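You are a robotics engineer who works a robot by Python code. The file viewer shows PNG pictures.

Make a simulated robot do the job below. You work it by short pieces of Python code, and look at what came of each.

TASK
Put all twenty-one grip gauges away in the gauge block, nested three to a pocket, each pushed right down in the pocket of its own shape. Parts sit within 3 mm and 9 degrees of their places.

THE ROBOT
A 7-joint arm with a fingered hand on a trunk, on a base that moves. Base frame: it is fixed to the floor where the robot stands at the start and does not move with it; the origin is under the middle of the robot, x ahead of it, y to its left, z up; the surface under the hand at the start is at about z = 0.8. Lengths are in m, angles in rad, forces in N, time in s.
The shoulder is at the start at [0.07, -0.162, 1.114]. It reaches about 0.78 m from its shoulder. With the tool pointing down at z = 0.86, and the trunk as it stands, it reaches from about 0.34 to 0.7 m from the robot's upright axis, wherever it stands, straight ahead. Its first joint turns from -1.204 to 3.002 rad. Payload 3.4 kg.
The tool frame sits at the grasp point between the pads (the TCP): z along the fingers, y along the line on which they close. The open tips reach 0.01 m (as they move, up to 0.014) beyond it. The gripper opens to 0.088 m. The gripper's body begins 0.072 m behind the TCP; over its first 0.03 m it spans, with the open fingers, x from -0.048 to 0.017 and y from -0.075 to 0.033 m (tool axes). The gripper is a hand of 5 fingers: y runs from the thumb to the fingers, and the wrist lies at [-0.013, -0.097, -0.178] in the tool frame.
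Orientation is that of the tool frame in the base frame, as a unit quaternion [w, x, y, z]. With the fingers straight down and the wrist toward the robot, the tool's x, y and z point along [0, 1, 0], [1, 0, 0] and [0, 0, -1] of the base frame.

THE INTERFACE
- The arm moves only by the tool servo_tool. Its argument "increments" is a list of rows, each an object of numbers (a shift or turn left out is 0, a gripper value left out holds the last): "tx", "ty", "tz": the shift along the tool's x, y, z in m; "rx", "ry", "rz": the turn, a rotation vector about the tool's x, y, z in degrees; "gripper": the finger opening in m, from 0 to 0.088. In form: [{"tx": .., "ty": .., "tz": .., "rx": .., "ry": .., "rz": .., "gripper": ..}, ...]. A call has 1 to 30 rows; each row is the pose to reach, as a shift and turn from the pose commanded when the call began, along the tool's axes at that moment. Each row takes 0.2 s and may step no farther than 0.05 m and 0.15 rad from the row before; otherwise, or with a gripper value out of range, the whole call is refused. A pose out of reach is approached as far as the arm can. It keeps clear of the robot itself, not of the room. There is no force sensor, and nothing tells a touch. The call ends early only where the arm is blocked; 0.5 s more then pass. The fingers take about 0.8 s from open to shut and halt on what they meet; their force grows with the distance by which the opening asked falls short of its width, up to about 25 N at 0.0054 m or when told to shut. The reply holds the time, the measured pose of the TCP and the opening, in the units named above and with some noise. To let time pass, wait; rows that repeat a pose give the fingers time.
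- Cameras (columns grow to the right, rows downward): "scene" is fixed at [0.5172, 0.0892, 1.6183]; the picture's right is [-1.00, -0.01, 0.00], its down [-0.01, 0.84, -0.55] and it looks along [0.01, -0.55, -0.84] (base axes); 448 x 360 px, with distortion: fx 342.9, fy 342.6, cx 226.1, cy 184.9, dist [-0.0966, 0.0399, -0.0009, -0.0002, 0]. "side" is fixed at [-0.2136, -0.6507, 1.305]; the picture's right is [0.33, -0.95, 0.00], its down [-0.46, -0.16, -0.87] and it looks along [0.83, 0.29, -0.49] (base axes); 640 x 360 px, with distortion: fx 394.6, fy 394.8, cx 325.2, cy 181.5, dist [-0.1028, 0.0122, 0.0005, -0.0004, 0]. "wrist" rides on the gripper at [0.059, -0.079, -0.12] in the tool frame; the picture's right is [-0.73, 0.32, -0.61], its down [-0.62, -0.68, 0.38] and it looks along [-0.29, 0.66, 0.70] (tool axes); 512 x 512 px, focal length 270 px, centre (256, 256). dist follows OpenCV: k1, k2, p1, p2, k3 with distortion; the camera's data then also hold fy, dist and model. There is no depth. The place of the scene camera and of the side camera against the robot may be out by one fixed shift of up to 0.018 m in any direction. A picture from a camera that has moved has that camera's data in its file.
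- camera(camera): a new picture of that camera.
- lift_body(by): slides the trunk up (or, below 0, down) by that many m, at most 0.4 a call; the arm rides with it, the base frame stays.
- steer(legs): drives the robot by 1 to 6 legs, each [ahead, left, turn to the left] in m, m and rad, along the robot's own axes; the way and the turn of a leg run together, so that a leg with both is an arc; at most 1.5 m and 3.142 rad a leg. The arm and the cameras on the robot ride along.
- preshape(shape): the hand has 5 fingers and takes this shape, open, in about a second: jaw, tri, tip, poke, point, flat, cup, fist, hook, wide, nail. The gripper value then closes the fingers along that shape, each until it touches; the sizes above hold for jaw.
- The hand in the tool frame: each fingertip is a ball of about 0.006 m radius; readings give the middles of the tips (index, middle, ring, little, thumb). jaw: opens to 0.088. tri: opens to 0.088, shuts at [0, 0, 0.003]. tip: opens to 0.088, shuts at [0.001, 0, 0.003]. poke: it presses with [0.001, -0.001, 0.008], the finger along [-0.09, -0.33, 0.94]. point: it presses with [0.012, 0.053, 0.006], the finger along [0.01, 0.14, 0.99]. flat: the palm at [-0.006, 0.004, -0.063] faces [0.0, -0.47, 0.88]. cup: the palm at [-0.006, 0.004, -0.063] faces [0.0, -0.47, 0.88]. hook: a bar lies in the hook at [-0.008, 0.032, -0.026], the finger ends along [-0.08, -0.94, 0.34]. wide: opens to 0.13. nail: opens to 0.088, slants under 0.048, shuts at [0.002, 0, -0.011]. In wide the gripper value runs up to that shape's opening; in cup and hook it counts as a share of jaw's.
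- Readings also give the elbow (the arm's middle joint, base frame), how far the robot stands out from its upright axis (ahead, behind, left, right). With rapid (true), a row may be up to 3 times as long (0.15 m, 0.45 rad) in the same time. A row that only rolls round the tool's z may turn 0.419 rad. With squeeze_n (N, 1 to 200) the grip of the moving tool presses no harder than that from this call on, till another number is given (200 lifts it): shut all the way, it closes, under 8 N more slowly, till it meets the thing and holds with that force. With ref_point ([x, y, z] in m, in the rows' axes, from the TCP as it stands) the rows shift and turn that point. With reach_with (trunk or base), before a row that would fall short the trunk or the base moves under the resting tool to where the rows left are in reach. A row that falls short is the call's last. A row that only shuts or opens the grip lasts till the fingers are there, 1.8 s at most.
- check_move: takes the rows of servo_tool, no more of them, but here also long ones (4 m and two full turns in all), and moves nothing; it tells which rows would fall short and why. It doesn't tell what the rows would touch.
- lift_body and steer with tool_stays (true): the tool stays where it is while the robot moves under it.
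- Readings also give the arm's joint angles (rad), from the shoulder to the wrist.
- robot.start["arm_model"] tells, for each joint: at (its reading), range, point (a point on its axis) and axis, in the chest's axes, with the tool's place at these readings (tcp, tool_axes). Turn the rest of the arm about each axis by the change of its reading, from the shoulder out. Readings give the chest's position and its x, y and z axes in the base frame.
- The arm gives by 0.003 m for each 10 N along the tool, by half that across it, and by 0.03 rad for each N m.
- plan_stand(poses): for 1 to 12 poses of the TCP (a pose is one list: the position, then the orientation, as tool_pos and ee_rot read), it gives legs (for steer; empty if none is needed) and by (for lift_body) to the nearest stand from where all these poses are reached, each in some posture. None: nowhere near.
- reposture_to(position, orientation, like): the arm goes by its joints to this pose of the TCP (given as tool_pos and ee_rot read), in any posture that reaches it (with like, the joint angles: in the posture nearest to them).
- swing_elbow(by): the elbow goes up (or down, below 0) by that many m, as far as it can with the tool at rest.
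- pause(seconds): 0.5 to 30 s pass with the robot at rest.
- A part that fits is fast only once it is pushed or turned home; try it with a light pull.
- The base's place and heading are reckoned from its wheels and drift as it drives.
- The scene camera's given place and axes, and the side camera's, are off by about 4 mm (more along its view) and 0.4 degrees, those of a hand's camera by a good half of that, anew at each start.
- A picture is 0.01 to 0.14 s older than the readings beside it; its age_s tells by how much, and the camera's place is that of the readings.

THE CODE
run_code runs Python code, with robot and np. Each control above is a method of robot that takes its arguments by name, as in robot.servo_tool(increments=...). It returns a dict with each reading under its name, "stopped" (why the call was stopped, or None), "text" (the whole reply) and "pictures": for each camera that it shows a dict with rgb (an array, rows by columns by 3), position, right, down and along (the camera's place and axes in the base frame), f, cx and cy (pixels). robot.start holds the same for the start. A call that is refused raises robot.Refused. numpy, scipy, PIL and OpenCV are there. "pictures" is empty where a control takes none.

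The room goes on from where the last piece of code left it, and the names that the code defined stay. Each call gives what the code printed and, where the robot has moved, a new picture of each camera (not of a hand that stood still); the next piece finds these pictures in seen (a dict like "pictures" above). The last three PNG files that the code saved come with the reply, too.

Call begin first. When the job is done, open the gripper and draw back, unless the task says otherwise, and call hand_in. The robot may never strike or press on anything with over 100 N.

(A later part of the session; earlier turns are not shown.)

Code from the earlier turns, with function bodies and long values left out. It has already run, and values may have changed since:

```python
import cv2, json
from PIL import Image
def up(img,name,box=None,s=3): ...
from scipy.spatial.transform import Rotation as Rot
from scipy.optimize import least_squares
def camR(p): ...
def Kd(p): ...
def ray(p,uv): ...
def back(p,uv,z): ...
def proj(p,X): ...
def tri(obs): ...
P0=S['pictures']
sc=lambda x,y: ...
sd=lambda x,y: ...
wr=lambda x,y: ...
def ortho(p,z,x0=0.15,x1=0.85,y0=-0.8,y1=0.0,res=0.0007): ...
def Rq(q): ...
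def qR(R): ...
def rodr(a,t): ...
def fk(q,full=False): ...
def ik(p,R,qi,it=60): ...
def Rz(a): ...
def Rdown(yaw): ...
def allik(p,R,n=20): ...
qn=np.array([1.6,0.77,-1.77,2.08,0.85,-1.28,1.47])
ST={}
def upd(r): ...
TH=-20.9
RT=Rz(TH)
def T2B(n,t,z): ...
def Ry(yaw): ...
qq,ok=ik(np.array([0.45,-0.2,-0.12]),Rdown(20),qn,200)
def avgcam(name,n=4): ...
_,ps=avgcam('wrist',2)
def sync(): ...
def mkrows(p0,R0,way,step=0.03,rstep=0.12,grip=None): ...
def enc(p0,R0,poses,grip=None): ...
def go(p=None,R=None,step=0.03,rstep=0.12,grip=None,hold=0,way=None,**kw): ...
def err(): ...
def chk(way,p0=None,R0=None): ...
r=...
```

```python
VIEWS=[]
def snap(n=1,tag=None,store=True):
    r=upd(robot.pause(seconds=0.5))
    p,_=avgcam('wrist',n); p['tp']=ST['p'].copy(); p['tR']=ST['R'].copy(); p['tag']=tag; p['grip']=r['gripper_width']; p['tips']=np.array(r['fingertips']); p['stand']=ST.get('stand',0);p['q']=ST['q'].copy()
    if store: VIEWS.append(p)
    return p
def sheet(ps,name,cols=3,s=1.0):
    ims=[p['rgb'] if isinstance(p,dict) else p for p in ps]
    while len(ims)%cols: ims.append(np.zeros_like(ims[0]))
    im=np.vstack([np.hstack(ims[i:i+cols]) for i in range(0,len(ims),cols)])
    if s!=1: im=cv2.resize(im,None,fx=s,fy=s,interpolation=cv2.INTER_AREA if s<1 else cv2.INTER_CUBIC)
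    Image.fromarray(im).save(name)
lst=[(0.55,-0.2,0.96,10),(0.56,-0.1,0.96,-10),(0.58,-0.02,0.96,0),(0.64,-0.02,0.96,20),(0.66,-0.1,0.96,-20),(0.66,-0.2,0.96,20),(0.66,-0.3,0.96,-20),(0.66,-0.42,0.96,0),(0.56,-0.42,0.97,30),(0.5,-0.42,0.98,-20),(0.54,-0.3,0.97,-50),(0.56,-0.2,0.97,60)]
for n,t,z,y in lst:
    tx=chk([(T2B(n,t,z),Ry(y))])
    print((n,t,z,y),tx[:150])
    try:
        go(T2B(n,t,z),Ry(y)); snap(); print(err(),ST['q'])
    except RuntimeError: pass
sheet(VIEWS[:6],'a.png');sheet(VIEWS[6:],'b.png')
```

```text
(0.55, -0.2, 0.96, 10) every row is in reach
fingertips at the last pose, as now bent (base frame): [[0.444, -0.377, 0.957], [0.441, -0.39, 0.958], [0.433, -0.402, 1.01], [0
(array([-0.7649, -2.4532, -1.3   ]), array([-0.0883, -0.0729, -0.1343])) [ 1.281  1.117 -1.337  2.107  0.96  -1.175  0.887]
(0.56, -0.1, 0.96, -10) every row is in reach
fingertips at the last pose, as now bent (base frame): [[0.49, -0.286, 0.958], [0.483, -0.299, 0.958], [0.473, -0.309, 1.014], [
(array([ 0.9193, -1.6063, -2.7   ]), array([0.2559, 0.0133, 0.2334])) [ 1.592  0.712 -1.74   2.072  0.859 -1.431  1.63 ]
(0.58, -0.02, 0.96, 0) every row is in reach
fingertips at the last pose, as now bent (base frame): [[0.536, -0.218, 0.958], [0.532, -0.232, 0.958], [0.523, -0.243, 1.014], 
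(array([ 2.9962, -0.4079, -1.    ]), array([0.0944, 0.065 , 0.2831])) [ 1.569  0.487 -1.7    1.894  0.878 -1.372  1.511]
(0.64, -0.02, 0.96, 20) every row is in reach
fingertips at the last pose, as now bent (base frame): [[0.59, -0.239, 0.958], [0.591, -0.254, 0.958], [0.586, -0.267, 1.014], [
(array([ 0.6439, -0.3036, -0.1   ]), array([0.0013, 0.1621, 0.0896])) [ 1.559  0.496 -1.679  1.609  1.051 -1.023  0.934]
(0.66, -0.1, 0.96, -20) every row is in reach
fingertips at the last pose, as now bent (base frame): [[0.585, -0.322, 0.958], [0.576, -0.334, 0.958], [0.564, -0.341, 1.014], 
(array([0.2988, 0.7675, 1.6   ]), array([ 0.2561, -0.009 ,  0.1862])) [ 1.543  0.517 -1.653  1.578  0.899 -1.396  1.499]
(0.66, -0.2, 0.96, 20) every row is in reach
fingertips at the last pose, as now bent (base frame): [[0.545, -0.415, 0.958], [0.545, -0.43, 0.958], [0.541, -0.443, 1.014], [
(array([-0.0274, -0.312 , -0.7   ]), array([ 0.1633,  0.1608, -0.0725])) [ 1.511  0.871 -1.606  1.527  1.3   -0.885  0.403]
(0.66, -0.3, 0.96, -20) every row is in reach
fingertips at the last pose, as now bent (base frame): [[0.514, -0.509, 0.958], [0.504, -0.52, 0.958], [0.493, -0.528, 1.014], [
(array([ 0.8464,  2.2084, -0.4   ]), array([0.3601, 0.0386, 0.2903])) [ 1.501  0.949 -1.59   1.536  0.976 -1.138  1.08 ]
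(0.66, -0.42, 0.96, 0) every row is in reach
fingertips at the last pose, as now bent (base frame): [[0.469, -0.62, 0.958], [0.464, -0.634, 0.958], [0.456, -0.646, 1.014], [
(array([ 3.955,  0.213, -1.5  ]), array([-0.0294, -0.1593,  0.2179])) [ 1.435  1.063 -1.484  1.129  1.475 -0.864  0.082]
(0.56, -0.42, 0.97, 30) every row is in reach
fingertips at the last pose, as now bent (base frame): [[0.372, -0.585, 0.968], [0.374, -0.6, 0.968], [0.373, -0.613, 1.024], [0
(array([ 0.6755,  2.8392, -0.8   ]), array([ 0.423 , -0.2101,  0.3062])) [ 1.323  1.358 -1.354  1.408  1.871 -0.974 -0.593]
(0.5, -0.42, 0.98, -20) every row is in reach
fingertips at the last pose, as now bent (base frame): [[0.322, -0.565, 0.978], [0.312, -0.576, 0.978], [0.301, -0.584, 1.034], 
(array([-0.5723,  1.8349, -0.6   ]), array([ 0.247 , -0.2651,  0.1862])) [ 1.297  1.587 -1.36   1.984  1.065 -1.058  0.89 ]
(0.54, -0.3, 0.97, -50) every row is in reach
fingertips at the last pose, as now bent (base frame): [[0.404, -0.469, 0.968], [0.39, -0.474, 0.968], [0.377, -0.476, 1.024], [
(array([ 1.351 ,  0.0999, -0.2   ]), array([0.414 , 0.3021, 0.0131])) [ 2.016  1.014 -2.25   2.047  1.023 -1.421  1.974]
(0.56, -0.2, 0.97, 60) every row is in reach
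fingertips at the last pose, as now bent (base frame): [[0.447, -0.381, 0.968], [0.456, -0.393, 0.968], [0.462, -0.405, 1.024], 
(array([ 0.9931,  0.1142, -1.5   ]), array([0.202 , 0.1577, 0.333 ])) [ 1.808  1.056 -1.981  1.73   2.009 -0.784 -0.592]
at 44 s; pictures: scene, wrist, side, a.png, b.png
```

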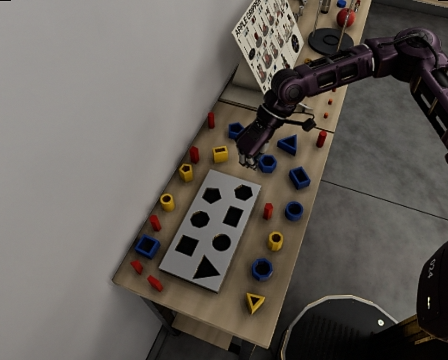

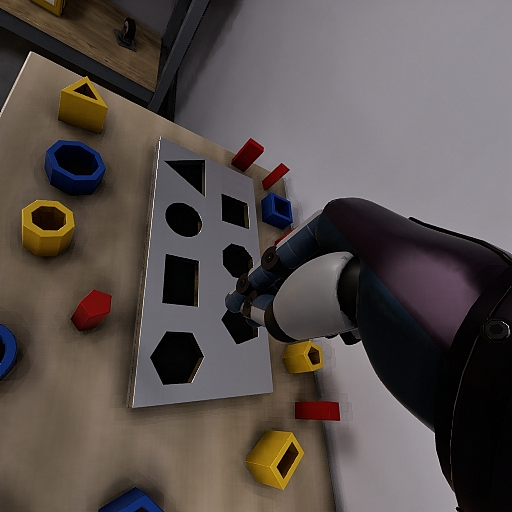

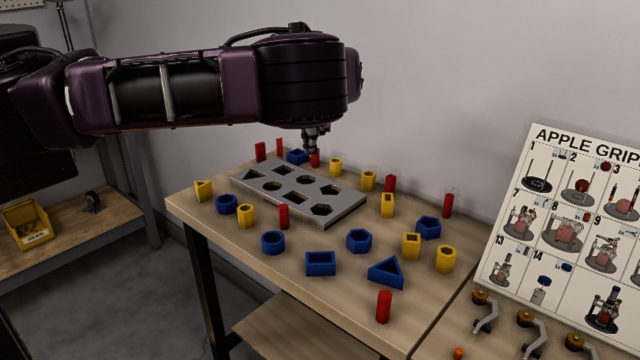

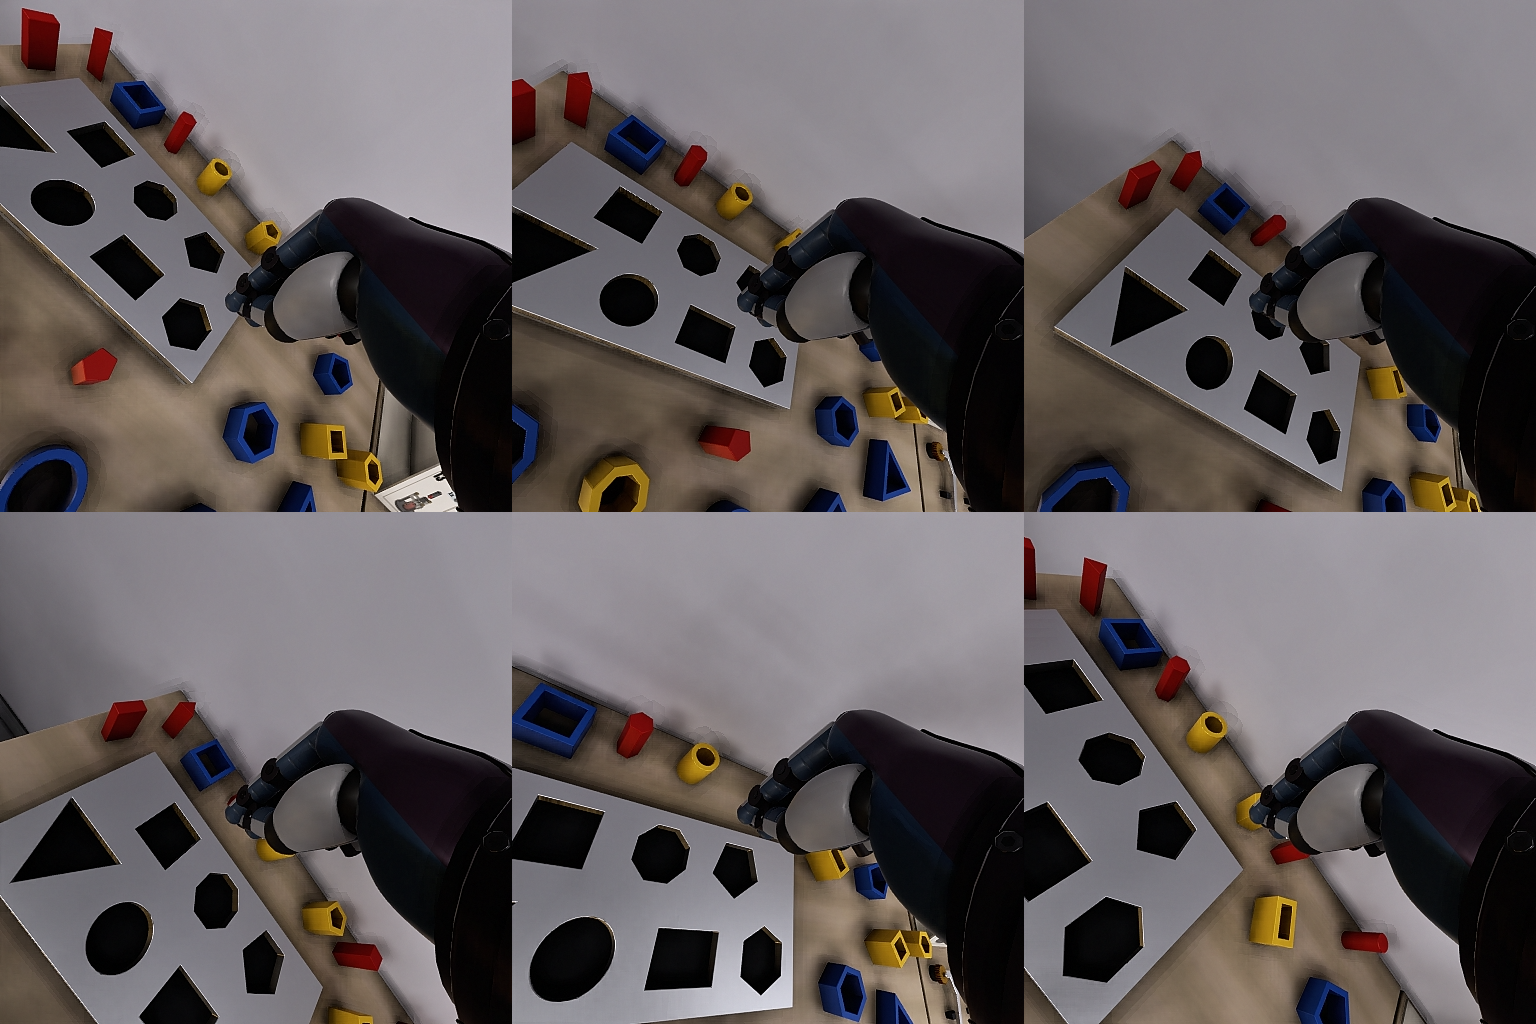

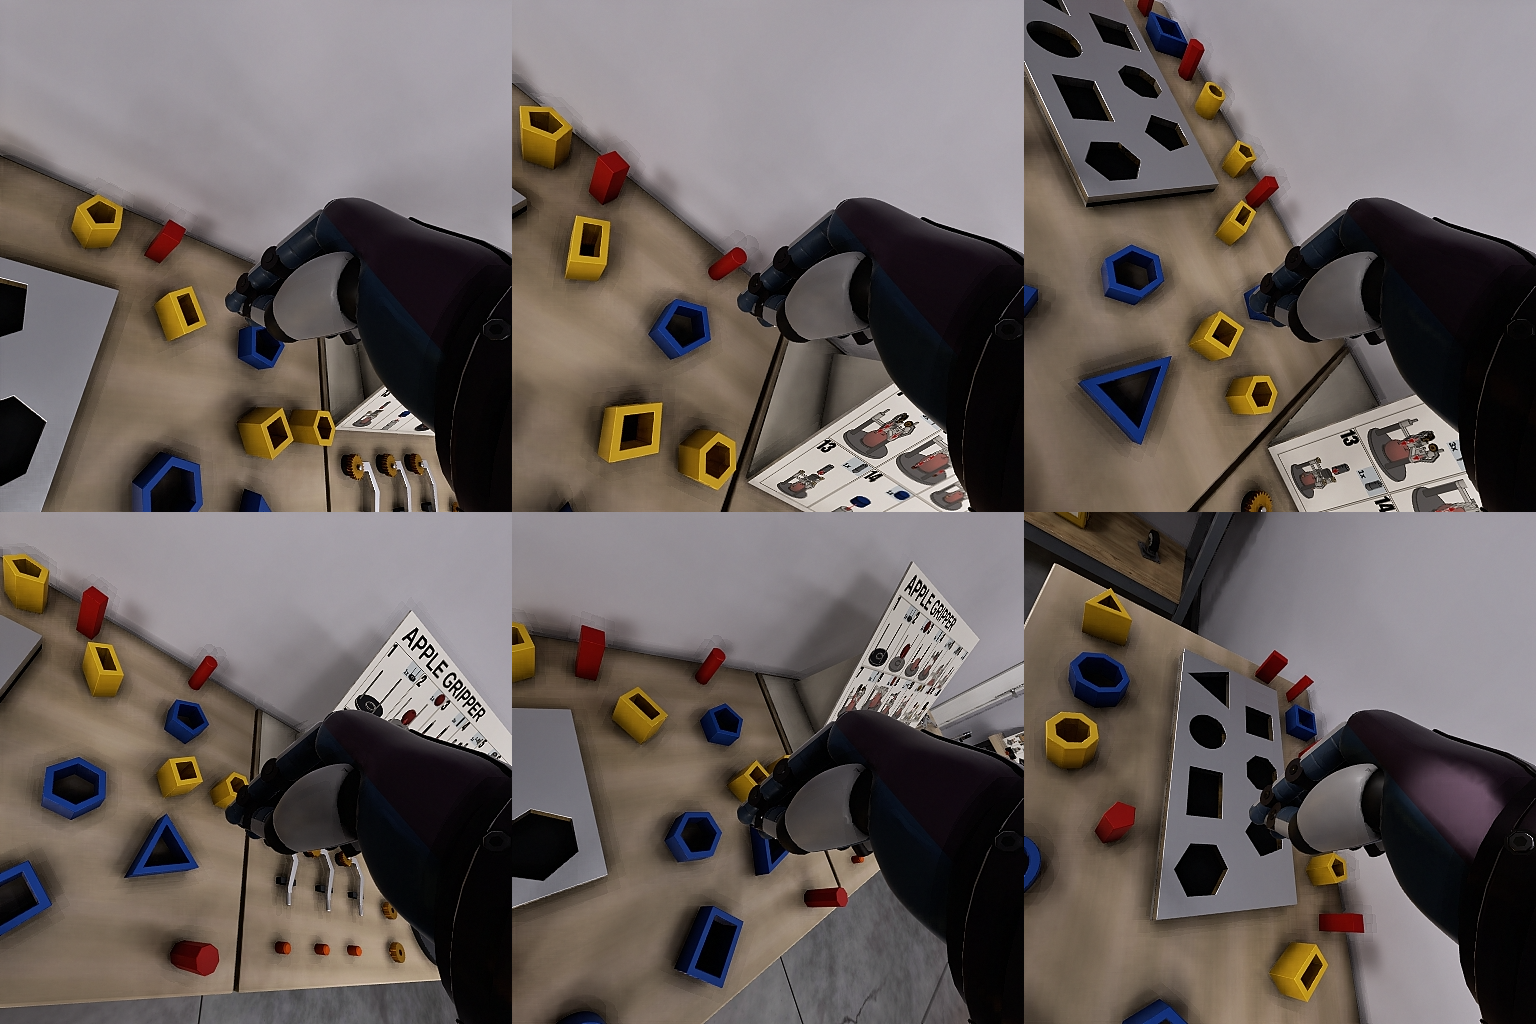

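```python
lst=[(0.50,-0.2,0.97,50),(0.50,-0.08,0.96,40),(0.50,0.03,0.96,30),(0.6,0.06,0.95,40),(0.67,0.06,0.95,20),(0.60,-0.12,0.93,30),(0.5,-0.33,0.97,40)]
for n,t,z,y in lst:
    tx=chk([(T2B(n,t,z),Ry(y))])
    if not tx.startswith('every'): print((n,t,z,y),tx[:300]);continue
    try:
        go(T2B(n,t,z),Ry(y)); e0=err(); snap(); print(e0,err(),ST['q'])
    except RuntimeError: pass
sheet(VIEWS[12:18],'a.png')
up(VIEWS[7]['rgb'],'b.png',(0,80,260,500),3)
up(VIEWS[13]['rgb'],'c.png',(0,80,260,500),3)
```

```text
(array([-0.3546, -1.2901, -1.3   ]), array([ 0.1395, -0.2149, -0.0253])) (array([-0.2546, -1.3901, -1.3   ]), array([ 0.1977, -0.1162,  0.0735])) [ 1.895  1.237 -2.075  2.077  1.627 -0.703 -0.093]
(array([ 1.6368, -0.2946, -2.2   ]), array([ 0.28  , -0.1993,  0.0244])) (array([ 1.9368, -0.3946, -1.9   ]), array([ 0.2801, -0.1994,  0.1178])) [ 1.806  0.883 -2.011  2.222  1.028 -0.787  0.881]
(array([-1.0044,  0.2429, -1.    ]), array([-0.1   ,  0.2358,  0.1447])) (array([-0.3044,  0.8429, -1.7   ]), array([-0.0129,  0.1615,  0.1447])) [ 1.714  0.476 -1.888  2.152  0.88  -1.087  1.384]
(array([-1.027 , -1.5095,  0.1   ]), array([-0.0269,  0.1599, -0.0421])) (array([-1.127 , -1.6095,  0.    ]), array([-0.0269,  0.1599, -0.0421])) [ 1.686  0.344 -1.908  1.635  1.183 -0.763  0.827]
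(array([-2.4213,  1.2622, -0.7   ]), array([ 0.3241, -0.0025,  0.2517])) (array([-2.5213,  1.3622, -0.6   ]), array([ 0.2425, -0.0829,  0.2517])) [ 1.635  0.194 -1.887  1.312  1.157 -0.862  1.009]
(array([-1.0141, -0.1527,  0.3   ]), array([ 0.1745, -0.1488, -0.0912])) (array([-0.9141, -0.3527,  0.5   ]), array([ 0.1744, -0.1487, -0.1783])) [ 1.646  0.819 -1.939  1.815  1.117 -0.707  0.719]
(array([-1.8787,  3.9565,  0.5   ]), array([0.1598, 0.0269, 0.0244])) (array([-1.5787,  3.6565,  0.3   ]), array([ 0.2531, -0.0396,  0.0244])) [ 1.745  1.489 -1.88   1.873  1.801 -0.834 -0.431]
at 61 s; pictures: scene, wrist, side, a.png, b.png, c.png
```

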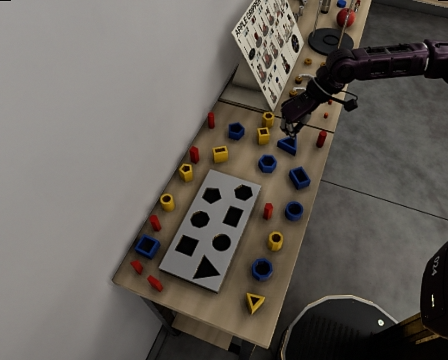

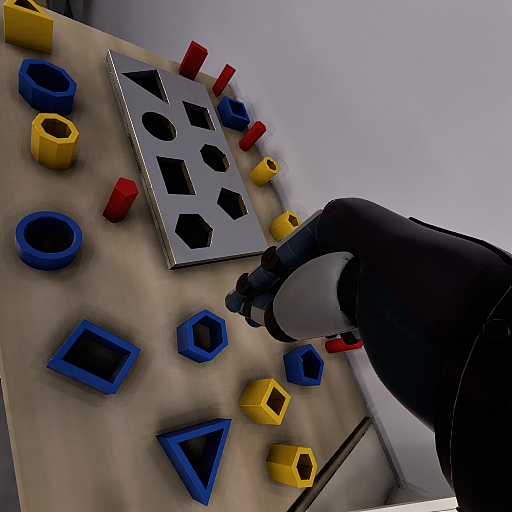

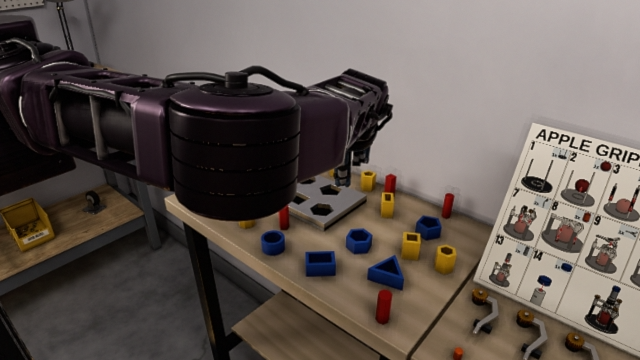

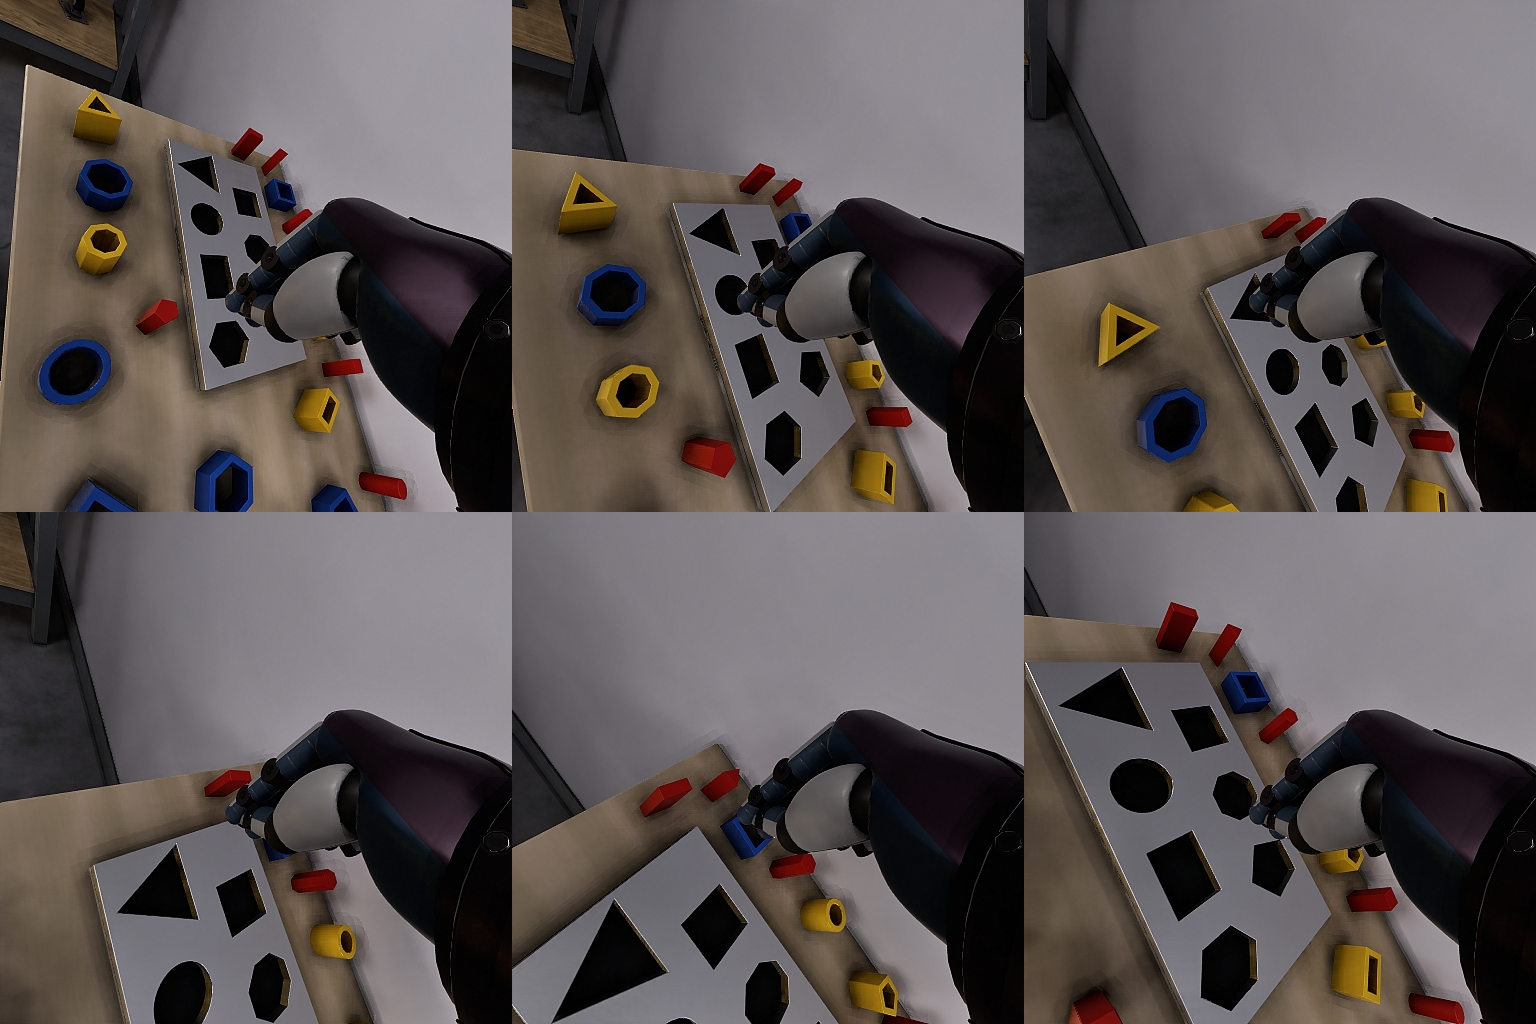

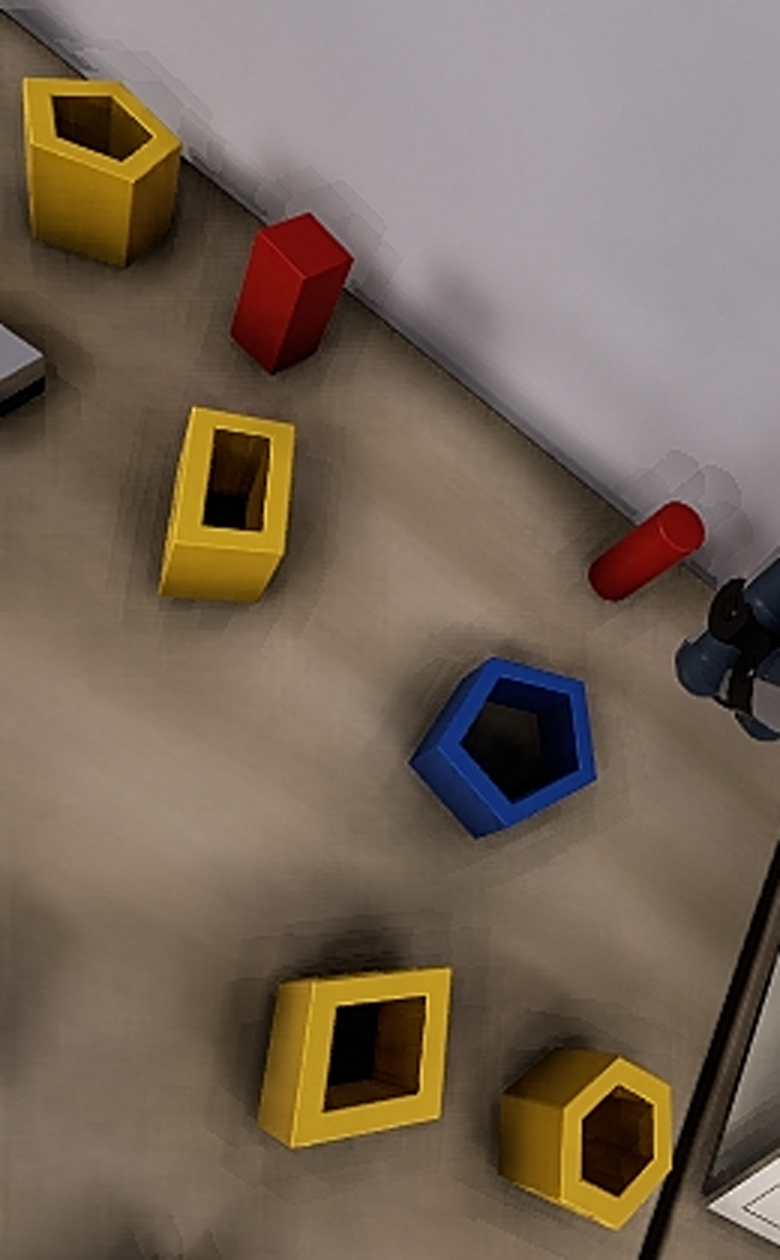

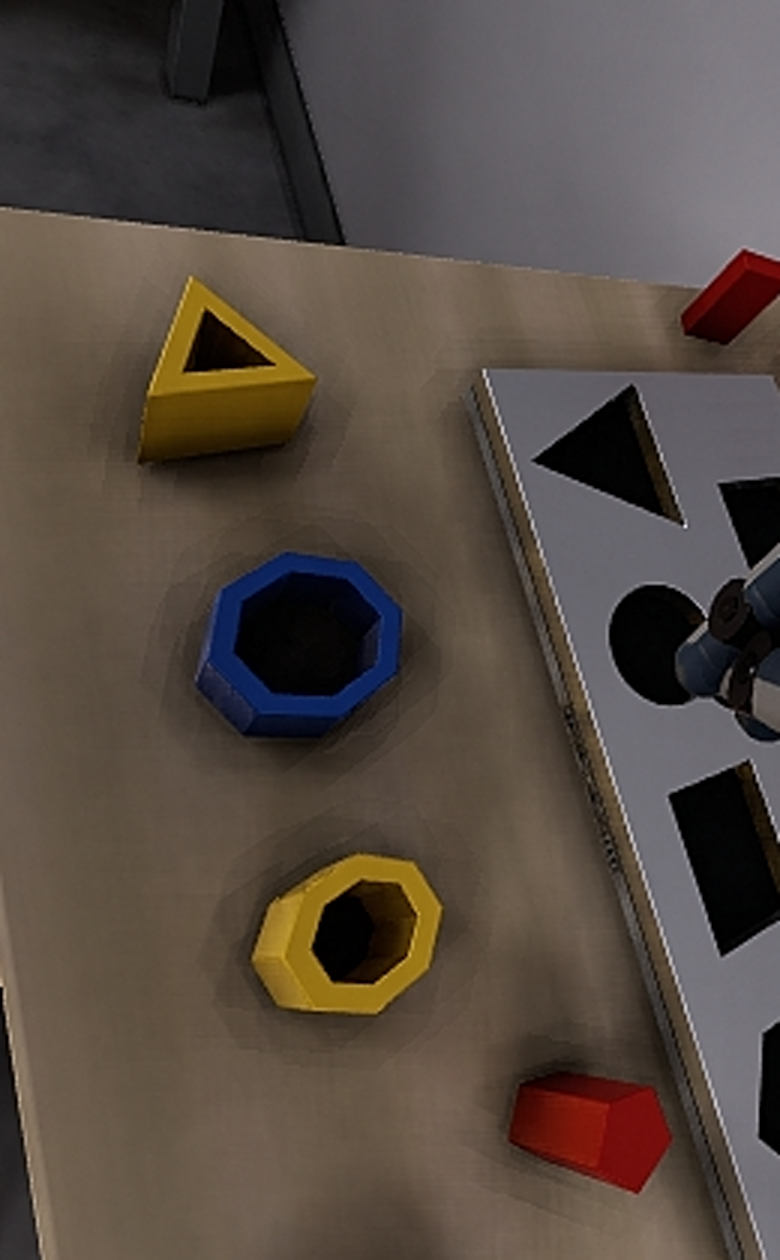

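```python
tt=[];rr=[]
for v in VIEWS:
    tt.append(v['tR'].T@(v['position']-v['tp'])); rr.append(Rot.from_matrix(v['tR'].T@camR(v)))
tt=np.array(tt); print(tt.mean(0),tt.std(0))
Rm=Rot.from_quat([r.as_quat() for r in rr]).mean()
print(np.degrees([ (Rm.inv()*r).as_rotvec() for r in rr]).std(0)); print(Rm.as_matrix().T)
print(tt*1000)
im=VIEWS[7]['rgb']
print(im[440,195:215]); print(im[425,200:235])
```

```text
[ 0.0591 -0.0788 -0.1215] [0.0007 0.0011 0.0008]
[0.0741 0.0704 0.0644]
[[-0.726   0.3229 -0.6072]
 [-0.6234 -0.6816  0.383 ]
 [-0.2902  0.6566  0.6962]]
[[  59.5969  -80.0321 -121.2995]
 [  58.5156  -78.4453 -121.2887]
 [  60.0862  -78.8465 -122.3021]
 [  57.8012  -78.2687 -121.2802]
 [  59.4318  -79.0898 -119.8725]
 [  58.899   -79.7494 -120.4083]
 [  59.5023  -77.7369 -122.3867]
 [  59.1208  -79.3577 -121.2912]
 [  59.3369  -78.6204 -120.3846]
 [  58.4753  -78.2002 -122.8883]
 [  58.4612  -80.262  -121.4713]
 [  59.1465  -79.5868 -122.4447]
 [  59.3942  -77.4229 -121.6478]
 [  59.6825  -80.0983 -120.9866]
 [  59.7328  -79.5798 -121.3626]
 [  58.568   -79.3658 -121.5516]
 [  59.2584  -76.1999 -121.9553]
 [  60.0395  -78.9246 -122.7848]
 [  57.0722  -77.1776 -121.6379]]
[[ 89  57   0]
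 [ 90  55   0]
 [120  84   0]
 [200 162  60]
 [192 152  41]
 [187 147  32]
 [186 146  29]
 [187 147  30]
 [188 147  31]
 [189 148  34]
 [190 151  39]
 [196 156  46]
 [190 150  39]
 [188 148  35]
 [185 146  31]
 [187 147  32]
 [186 146  31]
 [185 144  30]
 [185 144  29]
 [184 144  28]]
[[ 85  71  57]
 [ 88  74  59]
 [ 89  75  60]
 [ 90  76  61]
 [ 98  83  67]
 [ 97  82  66]
 [ 97  81  66]
 [ 98  83  67]
 [101  86  69]
 [102  87  69]
 [101  86  68]
 [106  90  72]
 [105  89  71]
 [106  90  72]
 [108  92  73]
 [110  92  75]
 [110  93  75]
 [112  95  77]
 [112  96  77]
 [112  95  76]
 [112  94  75]
 [112  94  76]
 [110  91  73]
 [114  96  78]
 [110  94  75]
 [109  94  74]
 [110  94  75]
 [108  92  73]
 [113  97  77]
 [113  97  77]
 [110  92  73]
 [111  93  74]
 [113  95  75]
 [107  90  69]
 [107  90  71]]
at 61 s; pictures: none, as the robot has not moved
```

```python
src=r'''
import numpy as np, cv2
from scipy.spatial.transform import Rotation as Rot
from scipy.ndimage import map_coordinates
NS=dict(tri=3,sq=4,rect=4,pent=5,hex=6,oct=8,circ=48)
def poly(shape,a,b=None):
    if shape in('rect',): return np.array([[a,-b],[a,b],[-a,b],[-a,-b]])
    n=NS[shape]; t=(np.arange(n)-.5)*2*np.pi/n
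    return np.c_[np.cos(t),np.sin(t)]*a/(np.cos(np.pi/n) if shape!='circ' else 1)
def oR(o):
    c,s=np.cos(o['yaw']),np.sin(o['yaw']); R=np.array([[c,-s,0],[s,c,0],[0,0,1.]])
    if o.get('rx',0) or o.get('ry',0): R=Rot.from_rotvec([o.get('rx',0),o.get('ry',0),0]).as_matrix()@R
    return R
# object origin: centre of the TOP face (x,y,z); body reaches h below it
def opts(o,D):
    ring,k,s,hf=D[:,0].astype(int),D[:,1].astype(int),D[:,2],D[:,3]
    Po=poly(o['shape'],o['a'],o.get('b')); n=len(Po)
    Pi=poly(o['shape'],o['ai'],o.get('bi')) if 'ai' in o else Po
    P=np.array([Po,Pi]); xy=P[ring,k]*(1-s[:,None])+P[ring,(k+1)%n]*s[:,None]
    return np.c_[xy,-hf*o['h']]@oR(o).T+np.array([o['x'],o['y'],o['z']])
def planes(o):
    Po=poly(o['shape'],o['a'],o.get('b')); 
    if o['shape']=='circ': Po=Po[::3]
    e=np.roll(Po,-1,0)-Po; nn=np.c_[e[:,1],-e[:,0]]; nn/=np.linalg.norm(nn,axis=1)[:,None]
    N=np.r_[np.c_[nn,np.zeros(len(nn))],[[0,0,1],[0,0,-1]]]; d=np.r_[(nn*Po).sum(1),0,o['h']]
    return N,d
def occl(o,C,X,margin):
    c=np.array([o['x'],o['y'],o['z']]); R=oR(o)
    N,d=planes(o); d=d+margin; Cl=(C-c)@R; V=(X-C)@R
    den=V@N.T; num=d-N@Cl
    with np.errstate(divide='ignore',invalid='ignore'): t=num/den
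    t0=np.where(den<0,t,-np.inf).max(1); t1=np.where(den>0,t,np.inf).min(1)
    return (t0<t1)&(t0<1)&(t1>0)
def cproj(cam,X):
    Xc=(X-cam['C'])@cam['R']; x=Xc[:,0]/Xc[:,2]; y=Xc[:,1]/Xc[:,2]
    d=cam.get('d')
    if d is not None:
        r2=x*x+y*y;k=1+d[0]*r2+d[1]*r2*r2
        x,y=x*k+2*d[2]*x*y+d[3]*(r2+2*x*x), y*k+d[2]*(r2+2*y*y)+2*d[3]*x*y
    return np.c_[cam['f']*x+cam['cx'],cam['f']*cam.get('asp',1)*y+cam['cy']],Xc[:,2]
def samples(o,cam,sp=3.0):
    # rows: ring,k,s,hf, ds,dh, kind(0 silhouette,1 inner rim,2 crease,3 pocket rim,4 block rim, 5 bottom), 
    Po=poly(o['shape'],o['a'],o.get('b')); n=len(Po); R=oR(o); c=np.array([o['x'],o['y'],o['z']])
    Cl=(cam['C']-c)@R; dist=np.linalg.norm(Cl); ppm=cam['f']/dist
    e=np.roll(Po,-1,0)-Po; L=np.linalg.norm(e,axis=1); nn=np.c_[e[:,1],-e[:,0]]/L[:,None]
    fd=((Cl[:2]-Po)*nn).sum(1)/dist; front=fd>0; out=[]
    circ=o['shape']=='circ'
    def along(ring,k,Lk,hf,kind):
        if circ:
            st=max(1,int(round(sp/(Lk*ppm))))
            if k%st==0: out.append([ring,k,0.0,hf,1,0,kind])
            return
        m=Lk*ppm; mg=min(0.35,2.0/m); cnt=max(1,int(m*(1-2*mg)/sp))
        for s in (np.linspace(mg,1-mg,cnt+1) if m>6 else [.5]): out.append([ring,k,s,hf,1,0,kind])
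    col=o['col']
    for k in range(n):
        if col=='P': along(0,k,L[k],0,3); continue
        if col=='K': along(0,k,L[k],0,4); continue
        hpx=o['h']*ppm*abs(fd[k])
        if not front[k]: along(0,k,L[k],0,0)
        elif hpx>3:
            along(0,k,L[k],0,2); along(0,k,L[k],1,5)
        kp=(k-1)%n
        if front[k]!=front[kp]:
            m=o['h']*ppm*np.linalg.norm(Cl[:2])/dist
            if m>5:
                for hf in np.linspace(2/m,1-2/m,max(2,int(m/sp))): out.append([0,k,0,hf,0,1,0 if front[k] else -1])
        elif front[k] and not circ and min(fd[k],fd[kp])*L[k]*ppm>3:
            m=o['h']*ppm*np.linalg.norm(Cl[:2])/dist
            if m>5:
                for hf in np.linspace(2/m,1-2/m,max(2,int(m/sp))): out.append([0,k,0,hf,0,1,2])
    if 'ai' in o and not o.get('filled'):
        Pi=poly(o['shape'],o['ai'],o.get('bi')); Li=np.linalg.norm(np.roll(Pi,-1,0)-Pi,axis=1)
        for k in range(n): along(1,k,Li[k],0,1)
    return np.array(out,float).reshape(-1,7)
def prep(rgb):
    f=rgb.astype(np.float32); f=cv2.GaussianBlur(f,(0,0),0.6)
    return f
def colness(P,col):
    r,g,b=P[...,0],P[...,1],P[...,2]; s=r+g+b+24
    if col=='B': return (b-r)/s
    if col=='R': return (r-2*g+0.0*b)/s+0.25
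    if col=='Y': return (r+g-2*b)/s-0.1*0
def iscol(P,col):
    r,g,b=P[...,0],P[...,1],P[...,2]
    if col=='B': return (b>1.9*r+3)&(b>1.45*g+2)
    if col=='R': return (r>2.2*g+4)&(r>2.2*b+4)
    if col=='Y': return (r>2.2*b+6)&(g>1.7*b+3)&(g>0.5*r)
def measure(o,cam,img,others,hand=None,L=3.0,sp=3.0,creases=True):
    D=samples(o,cam,sp)
    if not len(D): return None
    X=opts(o,D); uv,z=cproj(cam,X); H,W=img.shape[:2]
    D2=D.copy(); D2[:,2]+=D[:,4]*0.01; D2[:,3]+=D[:,5]*0.01
    if o['shape']=='circ':
        D1=D.copy(); m=D[:,4]>0; D1[m,1]=(D1[m,1]-1)%NS['circ']; D1[m,2]=0.99; u1=cproj(cam,opts(o,D1))[0]
    else: u1=uv
    t=cproj(cam,opts(o,D2))[0]-u1; t/=np.linalg.norm(t,axis=1)[:,None]+1e-12
    nr=np.c_[-t[:,1],t[:,0]]
    # nr -> outward from the body (for rims: outward from the ring)
    Dc=X-(np.array([o['x'],o['y'],o['z']])-oR(o)[:,2]*(D[:,3:4]*o['h']))
    inw=cproj(cam,X-Dc*0.02)[0]-uv; sg=-np.sign((inw*nr).sum(1)); nr*=sg[:,None]
    ok=(z>0.02)&(uv[:,0]>L+3)&(uv[:,0]<W-L-4)&(uv[:,1]>L+3)&(uv[:,1]<H-L-4)
    if not creases: ok&=D[:,6]!=2
    if ok.sum()<3: return None
    D,X,uv,t,nr=D[ok],X[ok],uv[ok],t[ok],nr[ok]; ok=np.ones(len(D),bool)
    oc=np.array([o['x'],o['y'],o['z']]); ray=oc-cam['C']; rl=np.linalg.norm(ray); ray/=rl
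    for b in others:
        if b is o or b['col'] in 'P': continue
        if b['col']=='K':
            if o['col'] in 'PK': continue
            ok&=~occl(b,cam['C'],X,0.001 if not o.get('seated') else 0.002); continue
        v=np.array([b['x'],b['y'],b['z']-b['h']/2])-cam['C']
        if np.linalg.norm(v-ray*(v@ray))>(0.09 if o['col']!='K' else 1): continue
        nested=np.hypot(b['x']-o['x'],b['y']-o['y'])<0.008
        ok&=~occl(b,cam['C'],X,0.0012)
        if b['col']==o['col']: ok&=~occl(b,cam['C'],cam['C']+(X-cam['C'])*3,0.002)
    if hand is not None: ok&=~hand[uv[:,1].round().astype(int),uv[:,0].round().astype(int)]
    if ok.sum()<3: return None
    D,uv,t,nr=D[ok],uv[ok],t[ok],nr[ok]
    ss=np.arange(-L-2,L+2.01,0.25); pts=uv[:,None,None,:]+nr[:,None,None,:]*ss[None,:,None,None]+t[:,None,None,:]*np.array([-1,0,1.])[None,None,:,None]
    sh=pts.shape[:3]
    P=cv2.remap(img,pts[...,0].reshape(len(D),-1).astype(np.float32),pts[...,1].reshape(len(D),-1).astype(np.float32),cv2.INTER_CUBIC).reshape(sh+(3,)).mean(2)
    P=np.maximum(P,0)
    G=(P[:,4:]-P[:,:-4]); sm=ss[2:-2]; kind=D[:,6]; col=o['col']
    mag=np.linalg.norm(G,axis=2); lum=G.sum(2)/1.73
    idx=np.arange(len(sm)); Pin=P[:,np.clip(idx+2-6,0,len(ss)-1)]; Pout=P[:,np.clip(idx+2+6,0,len(ss)-1)]
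    if col=='P': sc=np.where(Pout.sum(2)>Pin.sum(2)+30,lum,0); thr=np.full(len(D),10.)
    elif col=='K': sc=np.where((Pin[...,2]>0.97*Pin[...,0])&(Pout[...,2]<0.95*Pout[...,0]+1),-(G[...,2]-0.4*G[...,0]),0); thr=np.full(len(D),4.)
    else:
        ci,co=iscol(Pin,col),iscol(Pout,col); sc=np.zeros_like(mag); thr=np.full(len(D),7.)
        m=(kind==0)|(kind==-1)|(kind==5)
        dc=Pin-Pout; dc/=np.linalg.norm(dc,axis=2)[...,None]+1e-6
        sc[m]=np.where(ci&~co,-(G*dc).sum(2),0)[m]
        m=kind==1; sc[m]=np.where(co,lum,0)[m]; thr[m]=5
        m=kind==2; sc[m]=np.where(ci&co,np.abs(lum),0)[m]; thr[m]=5
    w=np.exp(-0.5*(sm/(L*0.9))**2)*(np.abs(sm)<=L)
    j=(sc*w).argmax(1); ii=np.arange(len(D)); j=np.clip(j,2,len(sm)-3)
    ref=mag if col in 'BYR' else np.abs(lum) if col=='P' else sc
    pk=sc[ii,j]
    for _ in range(3): j=np.clip(j+np.sign(ref[ii,j+1]-ref[ii,j-1]).astype(int)*(np.maximum(ref[ii,j+1],ref[ii,j-1])>ref[ii,j]),2,len(sm)-3)
    a,b,c=ref[ii,j-2],ref[ii,j],ref[ii,j+2]; den=a-2*b+c
    off=sm[j]+np.clip(np.where(den<-1e-6,0.5*(a-c)/np.minimum(den,-1e-6),0),-1,1)*0.5
    good=(pk>thr)&(b>=ref[ii,j+1])&(b>=ref[ii,j-1])
    wt=np.clip(pk/20,0.3,1)*np.where(kind==2,0.5,1)*np.where(kind==5,0.7,1)*np.where(kind==4,0.5,1)
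    return dict(D=D[good],uv=(uv+nr*off[:,None])[good],nr=nr[good],w=wt[good],n0=len(D),off=off[good])
def draw(rgb,cam,objs,s=2,box=None,ms=None):
    H,W=rgb.shape[:2]
    if box is None: box=(0,0,W,H)
    im=cv2.resize(np.ascontiguousarray(rgb[box[1]:box[3],box[0]:box[2]]),None,fx=s,fy=s,interpolation=cv2.INTER_CUBIC)
    im=(255*(im/255.)**0.75).astype(np.uint8)
    def T(uv): return ((uv-np.array(box[:2])+.5)*s-.5)
    for o in objs:
        n=NS[o['shape']]
        rings=[(0,0)]+([(1,0)] if 'ai' in o else [])+([(0,1)] if o['col'] in 'BYR' else [])
        for ring,hf in rings:
            D=np.array([[ring,k,0,hf] for k in range(n)],float); uv,z=cproj(cam,opts(o,D))
            if z.min()<0.03 or np.abs(uv).max()>3000: continue
            cv2.polylines(im,[(T(uv)*16).astype(np.int32)],True,(0,255,0) if hf==0 else (0,255,255),1,cv2.LINE_AA,4)
    for m in ms or []:
        if m is None: continue
        for u in T(m['uv']): cv2.circle(im,(int(u[0]*16),int(u[1]*16)),20,(255,0,255),-1,cv2.LINE_AA,4)
    return im
'''
open('vis.py','w').write(src); exec(src)
def mkcam(v):
    U,_,Vt=np.linalg.svd(camR(v))
    c=dict(C=np.array(v['position'],float),R=U@Vt,f=v['f'],cx=v['cx'],cy=v['cy'])
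    if 'dist' in v: c['d']=np.array(v['dist']); c['asp']=v['fy']/v['f']
    return c
# hand mask for shut hand from pixel constancy
st=np.array([v['rgb'].astype(np.float32).mean(2) for v in VIEWS])
hm=np.zeros((512,512),np.uint8)
cv2.fillPoly(hm,[np.array([[222,305],[228,288],[240,272],[262,252],[325,205],[340,194],[370,198],[420,214],[470,238],[512,255],[512,512],[450,512],[432,470],[432,432],[395,395],[362,348],[325,343],[285,348],[265,332],[245,328],[232,316]])],1)
HAND0=cv2.dilate(hm,np.ones((7,7),np.uint8))>0
init=dict(Rtri=(272,160),Rrect=(212,238),Bsq=(358,185),Rhex=(440,207),Ycirc=(537,240),Ypent=(680,300),Rsq=(763,330),Yrect=(778,440),Rcirc=(960,392),Bpent=(915,508),Ysq=(880,625),Yhex=(975,650),Bhex=(738,637),Btri=(845,735),Brect=(670,770),Roct=(858,875),Bcirc=(513,730),Rpent=(497,622),Yoct=(380,648),Boct=(280,596),Ytri=(165,565))
# triangulate colour blob centroids
def blobs(v,col):
    m=iscol(prep(v['rgb']),col).astype(np.uint8); m[HAND0]=0
    cs,_=cv2.findContours(m,cv2.RETR_EXTERNAL,cv2.CHAIN_APPROX_NONE); out=[]
    for c in cs:
        if cv2.contourArea(c)<150: continue
        c2=c[:,0]
        if c2.min()<2 or c2.max()>509 or cv2.dilate(HAND0.astype(np.uint8),np.ones((5,5),np.uint8))[c2[:,1],c2[:,0]].any(): continue
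        M=cv2.moments(cv2.convexHull(c)); out.append((M['m10']/M['m00'],M['m01']/M['m00']))
    return np.array(out).reshape(-1,2)
BL={(i,c):blobs(v,c) for i,v in enumerate(VIEWS) for c in 'BYR'}
CEN={}
for k,(c,r_) in init.items():
    X=np.array([0.85-r_*0.0007,-c*0.0007,0.82])
    for th in (35,15,6):
        obs=[]
        for i,v in enumerate(VIEWS):
            b=BL[i,k[0]]
            if not len(b) or (X-v['position'])@v['along']<0.05: continue
            d=np.linalg.norm(b-proj(v,X),axis=1)
            if d.min()<th: obs.append((v,b[d.argmin()]))
        X,res=tri(obs)
    CEN[k]=X; print(k,X,RT.T@X,len(obs),np.abs(res).mean())
```

```text
Rtri [ 0.729  -0.1804  0.8301] [0.7454 0.0915 0.8301] 11 0.7147443689402752
Rrect [ 0.6831 -0.1412  0.8283] [0.6885 0.1118 0.8283] 10 0.6851262404591502
Bsq [ 0.7146 -0.2405  0.8146] [0.7534 0.0302 0.8146] 9 0.3804576472220482
Rhex [ 0.6999 -0.3017  0.8301] [ 0.7614 -0.0322  0.8301] 9 0.6920587889802567
Ycirc [ 0.6764 -0.3685  0.8216] [ 0.7633 -0.103   0.8216] 8 0.7994574951228586
Ypent [ 0.6329 -0.468   0.8225] [ 0.7582 -0.2114  0.8225] 6 1.059809939111268
Rsq [ 0.6127 -0.5275  0.8306] [ 0.7606 -0.2742  0.8306] 10 0.5933928968325567
Yrect [ 0.5376 -0.5366  0.8219] [ 0.6936 -0.3095  0.8219] 10 0.7838649753021769
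Rcirc [ 0.5683 -0.6672  0.8306] [ 0.769  -0.4206  0.8306] 5 0.299553258862116
Bpent [ 0.4897 -0.6346  0.8149] [ 0.6839 -0.4181  0.8149] 4 0.4643920889836437
Ysq [ 0.408  -0.6114  0.8179] [ 0.5993 -0.4257  0.8179] 2 0.3698466682837065
Yhex [ 0.1952 -0.4232  1.3333] [ 0.3333 -0.3257  1.3333] 1 0.005372543835974852
Bhex [ 0.3967 -0.5079  0.815 ] [ 0.5518 -0.333   0.815 ] 7 0.5972130898451807
Btri [ 0.3249 -0.5849  0.8117] [ 0.5122 -0.4305  0.8117] 4 1.2473281476386973
Brect [ 0.3075 -0.4572  0.8165] [ 0.4504 -0.3174  0.8165] 2 0.5425159382562335
Roct [ 0.226  -0.5958  0.8284] [ 0.4237 -0.476   0.8284] 2 0.13081451363669316
Bcirc [ 0.3336 -0.3495  0.8199] [ 0.4363 -0.2075  0.8199] 2 0.3397351759583902
Rpent [ 0.4064 -0.3405  0.8332] [ 0.5012 -0.1731  0.8332] 6 0.48736706447902023
Yoct [ 0.3905 -0.2578  0.8251] [ 0.4568 -0.1015  0.8251] 4 0.22181271075675113
Boct [ 0.4263 -0.185   0.8165] [ 0.4642 -0.0207  0.8165] 5 0.48001828492030185
Ytri [ 0.4512 -0.1023  0.8194] [0.458  0.0654 0.8194] 4 1.0372137782368824
at 61 s; pictures: none, as the robot has not moved
```

```python
CEN['Yhex']=np.array([0.385,-0.672,0.822])
CAMS=[mkcam(v) for v in VIEWS]; IMS=[prep(v['rgb']) for v in VIEWS]
ang=np.arange(48)*2*np.pi/48; DIRS=np.c_[np.cos(ang),np.sin(ang)]
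HD=cv2.dilate(HAND0.astype(np.uint8),np.ones((5,5),np.uint8))
def contours(i,col):
    im=IMS[i]
    m=(iscol(im,col) if col!='P' else (im.max(2)<45)).astype(np.uint8); m[HAND0]=0
    cs,_=cv2.findContours(m,cv2.RETR_EXTERNAL,cv2.CHAIN_APPROX_NONE); out=[]
    for c in cs:
        if cv2.contourArea(c)<150: continue
        c2=c[:,0]
        if c2.min()<2 or c2.max()>509 or HD[c2[:,1],c2[:,0]].any(): continue
        M=cv2.moments(cv2.convexHull(c)); out.append((np.array([M['m10']/M['m00'],M['m01']/M['m00']]),(c2@DIRS.T).max(0)+0.3))
    return out
CT={(i,c):contours(i,c) for i in range(len(VIEWS)) for c in 'BYRP'}
SYM=dict(tri=120,sq=90,rect=180,pent=72,hex=60,oct=45,circ=360)
pk=dict(tri=(283,397),sq=(372,322),circ=(386,450),oct=(481,365),rect=(495,491),pent=(589,406),hex=(604,533))
for s,(c,r_) in pk.items():
    uv=proj(P0['scene'],[0.85-r_*0.0007,-c*0.0007,0.8]); CEN['P'+s]=back(P0['scene'],uv,0.824)[0]
OB={}
for k,X in CEN.items():
    col,shape=k[0],k[1:]; obs=[]
    for i,cam in enumerate(CAMS):
        uv,z=cproj(cam,X[None])
        if z[0]<0.05: continue
        for c,sup in CT[i,col]:
            if np.linalg.norm(c-uv[0])<14: obs.append((cam,sup))
    a0=dict(B=0.021,Y=0.015,R=0.008,P=0.022)[col]; h0=dict(B=0.03,Y=0.043,R=0.058,P=0.02)[col]
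    n=NS[shape]; D=np.array([[0,j,0,hf] for j in range(n) for hf in ((0,1) if col!='P' else (0,))],float)
    def mk(x):
        o=dict(name=k,col=col,shape=shape,x=x[0],y=x[1],yaw=x[2],a=x[3],h=x[4],z=0.801+x[4])
        if shape=='rect': o['b']=x[5]
        return o
    def res(x):
        P=opts(mk(x),D); return np.concatenate([(cproj(cam,P)[0]@DIRS.T).max(0)-sup for cam,sup in obs]+[[(x[4]-h0)*300,(x[5]-a0)*10]])
    best=None
    for y0 in (np.radians(np.arange(0,SYM[shape],SYM[shape]/4)) if shape!='circ' else [0]):
        s=least_squares(res,[X[0],X[1],y0,a0*(0.75 if shape=='rect' else 1),h0,a0*1.3],x_scale=[.001,.001,.05,.001,.001,.001],loss='soft_l1',max_nfev=30)
        if best is None or s.cost<best.cost: best=s
    o=mk(best.x)
    if shape=='rect' and o['a']>o['b']: o['a'],o['b']=o['b'],o['a']; o['yaw']+=np.pi/2
    OB[k]=o; print(k,len(obs),'%.4f %.4f yaw %.1f a %.1f b %.1f h %.1f res %.2f'%(o['x'],o['y'],(np.degrees(o['yaw'])-TH)%SYM[shape],o['a']*1e3,o.get('b',0)*1e3,o['h']*1e3,np.abs(best.fun).mean()))
```

```text
Rtri 11 0.7314 -0.1817 yaw 75.4 a 5.6 b 0.0 h 53.0 res 0.69
Rrect 10 0.6828 -0.1421 yaw 80.5 a 5.9 b 13.6 h 52.5 res 0.75
Bsq 9 0.7154 -0.2418 yaw 87.1 a 21.7 b 0.0 h 26.5 res 0.57
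Rhex 9 0.7002 -0.3020 yaw 48.2 a 9.6 b 0.0 h 54.2 res 0.64
Ycirc 8 0.6765 -0.3687 yaw 36.3 a 17.4 b 0.0 h 39.8 res 0.79
Ypent 6 0.6332 -0.4686 yaw 63.8 a 16.4 b 0.0 h 39.7 res 0.96
Rsq 10 0.6128 -0.5276 yaw 80.6 a 8.9 b 0.0 h 54.9 res 0.53
Yrect 10 0.5377 -0.5363 yaw 124.5 a 12.8 b 20.6 h 40.4 res 0.59
Rcirc 5 0.5684 -0.6674 yaw 4.3 a 9.5 b 0.0 h 54.7 res 0.37
Bpent 4 0.4902 -0.6356 yaw 21.2 a 21.9 b 0.0 h 26.2 res 0.40
Ysq 4 0.4063 -0.6097 yaw 29.6 a 16.1 b 0.0 h 41.2 res 0.49
Yhex 3 0.3871 -0.6772 yaw 58.5 a 16.8 b 0.0 h 41.6 res 0.73
Bhex 7 0.3974 -0.5086 yaw 46.3 a 22.4 b 0.0 h 26.3 res 0.61
Btri 4 0.3252 -0.5832 yaw 74.8 a 18.6 b 0.0 h 24.7 res 0.72
Brect 2 0.3081 -0.4583 yaw 42.9 a 17.9 b 26.4 h 28.8 res 0.52
Roct 2 0.2272 -0.5944 yaw 15.4 a 10.3 b 0.0 h 53.7 res 0.32
Bcirc 2 0.3349 -0.3494 yaw 20.0 a 22.7 b 0.0 h 29.3 res 0.38
Rpent 6 0.4066 -0.3404 yaw 3.2 a 9.0 b 0.0 h 55.5 res 0.64
Yoct 4 0.3913 -0.2576 yaw 15.9 a 17.4 b 0.0 h 41.8 res 0.58
Boct 5 0.4279 -0.1848 yaw 26.5 a 23.0 b 0.0 h 27.0 res 0.66
Ytri 4 0.4498 -0.1031 yaw 36.7 a 12.3 b 0.0 h 41.2 res 0.70
Ptri 5 0.5619 -0.1819 yaw 119.5 a 18.3 b 0.0 h 23.4 res 1.12
Psq 11 0.6143 -0.2446 yaw 0.1 a 22.4 b 0.0 h 21.3 res 1.12
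Pcirc 8 0.5277 -0.2536 yaw 21.8 a 23.6 b 0.0 h 20.8 res 0.57
Poct 8 0.5852 -0.3195 yaw 0.2 a 23.7 b 0.0 h 21.1 res 0.67
Prect 7 0.4985 -0.3280 yaw 179.2 a 18.9 b 27.2 h 21.1 res 0.76
Ppent 7 0.5568 -0.3936 yaw 0.3 a 22.6 b 0.0 h 20.5 res 0.70
Phex 8 0.4698 -0.4030 yaw 29.9 a 23.1 b 0.0 h 20.6 res 0.63
at 61 s; pictures: none, as the robot has not moved
```

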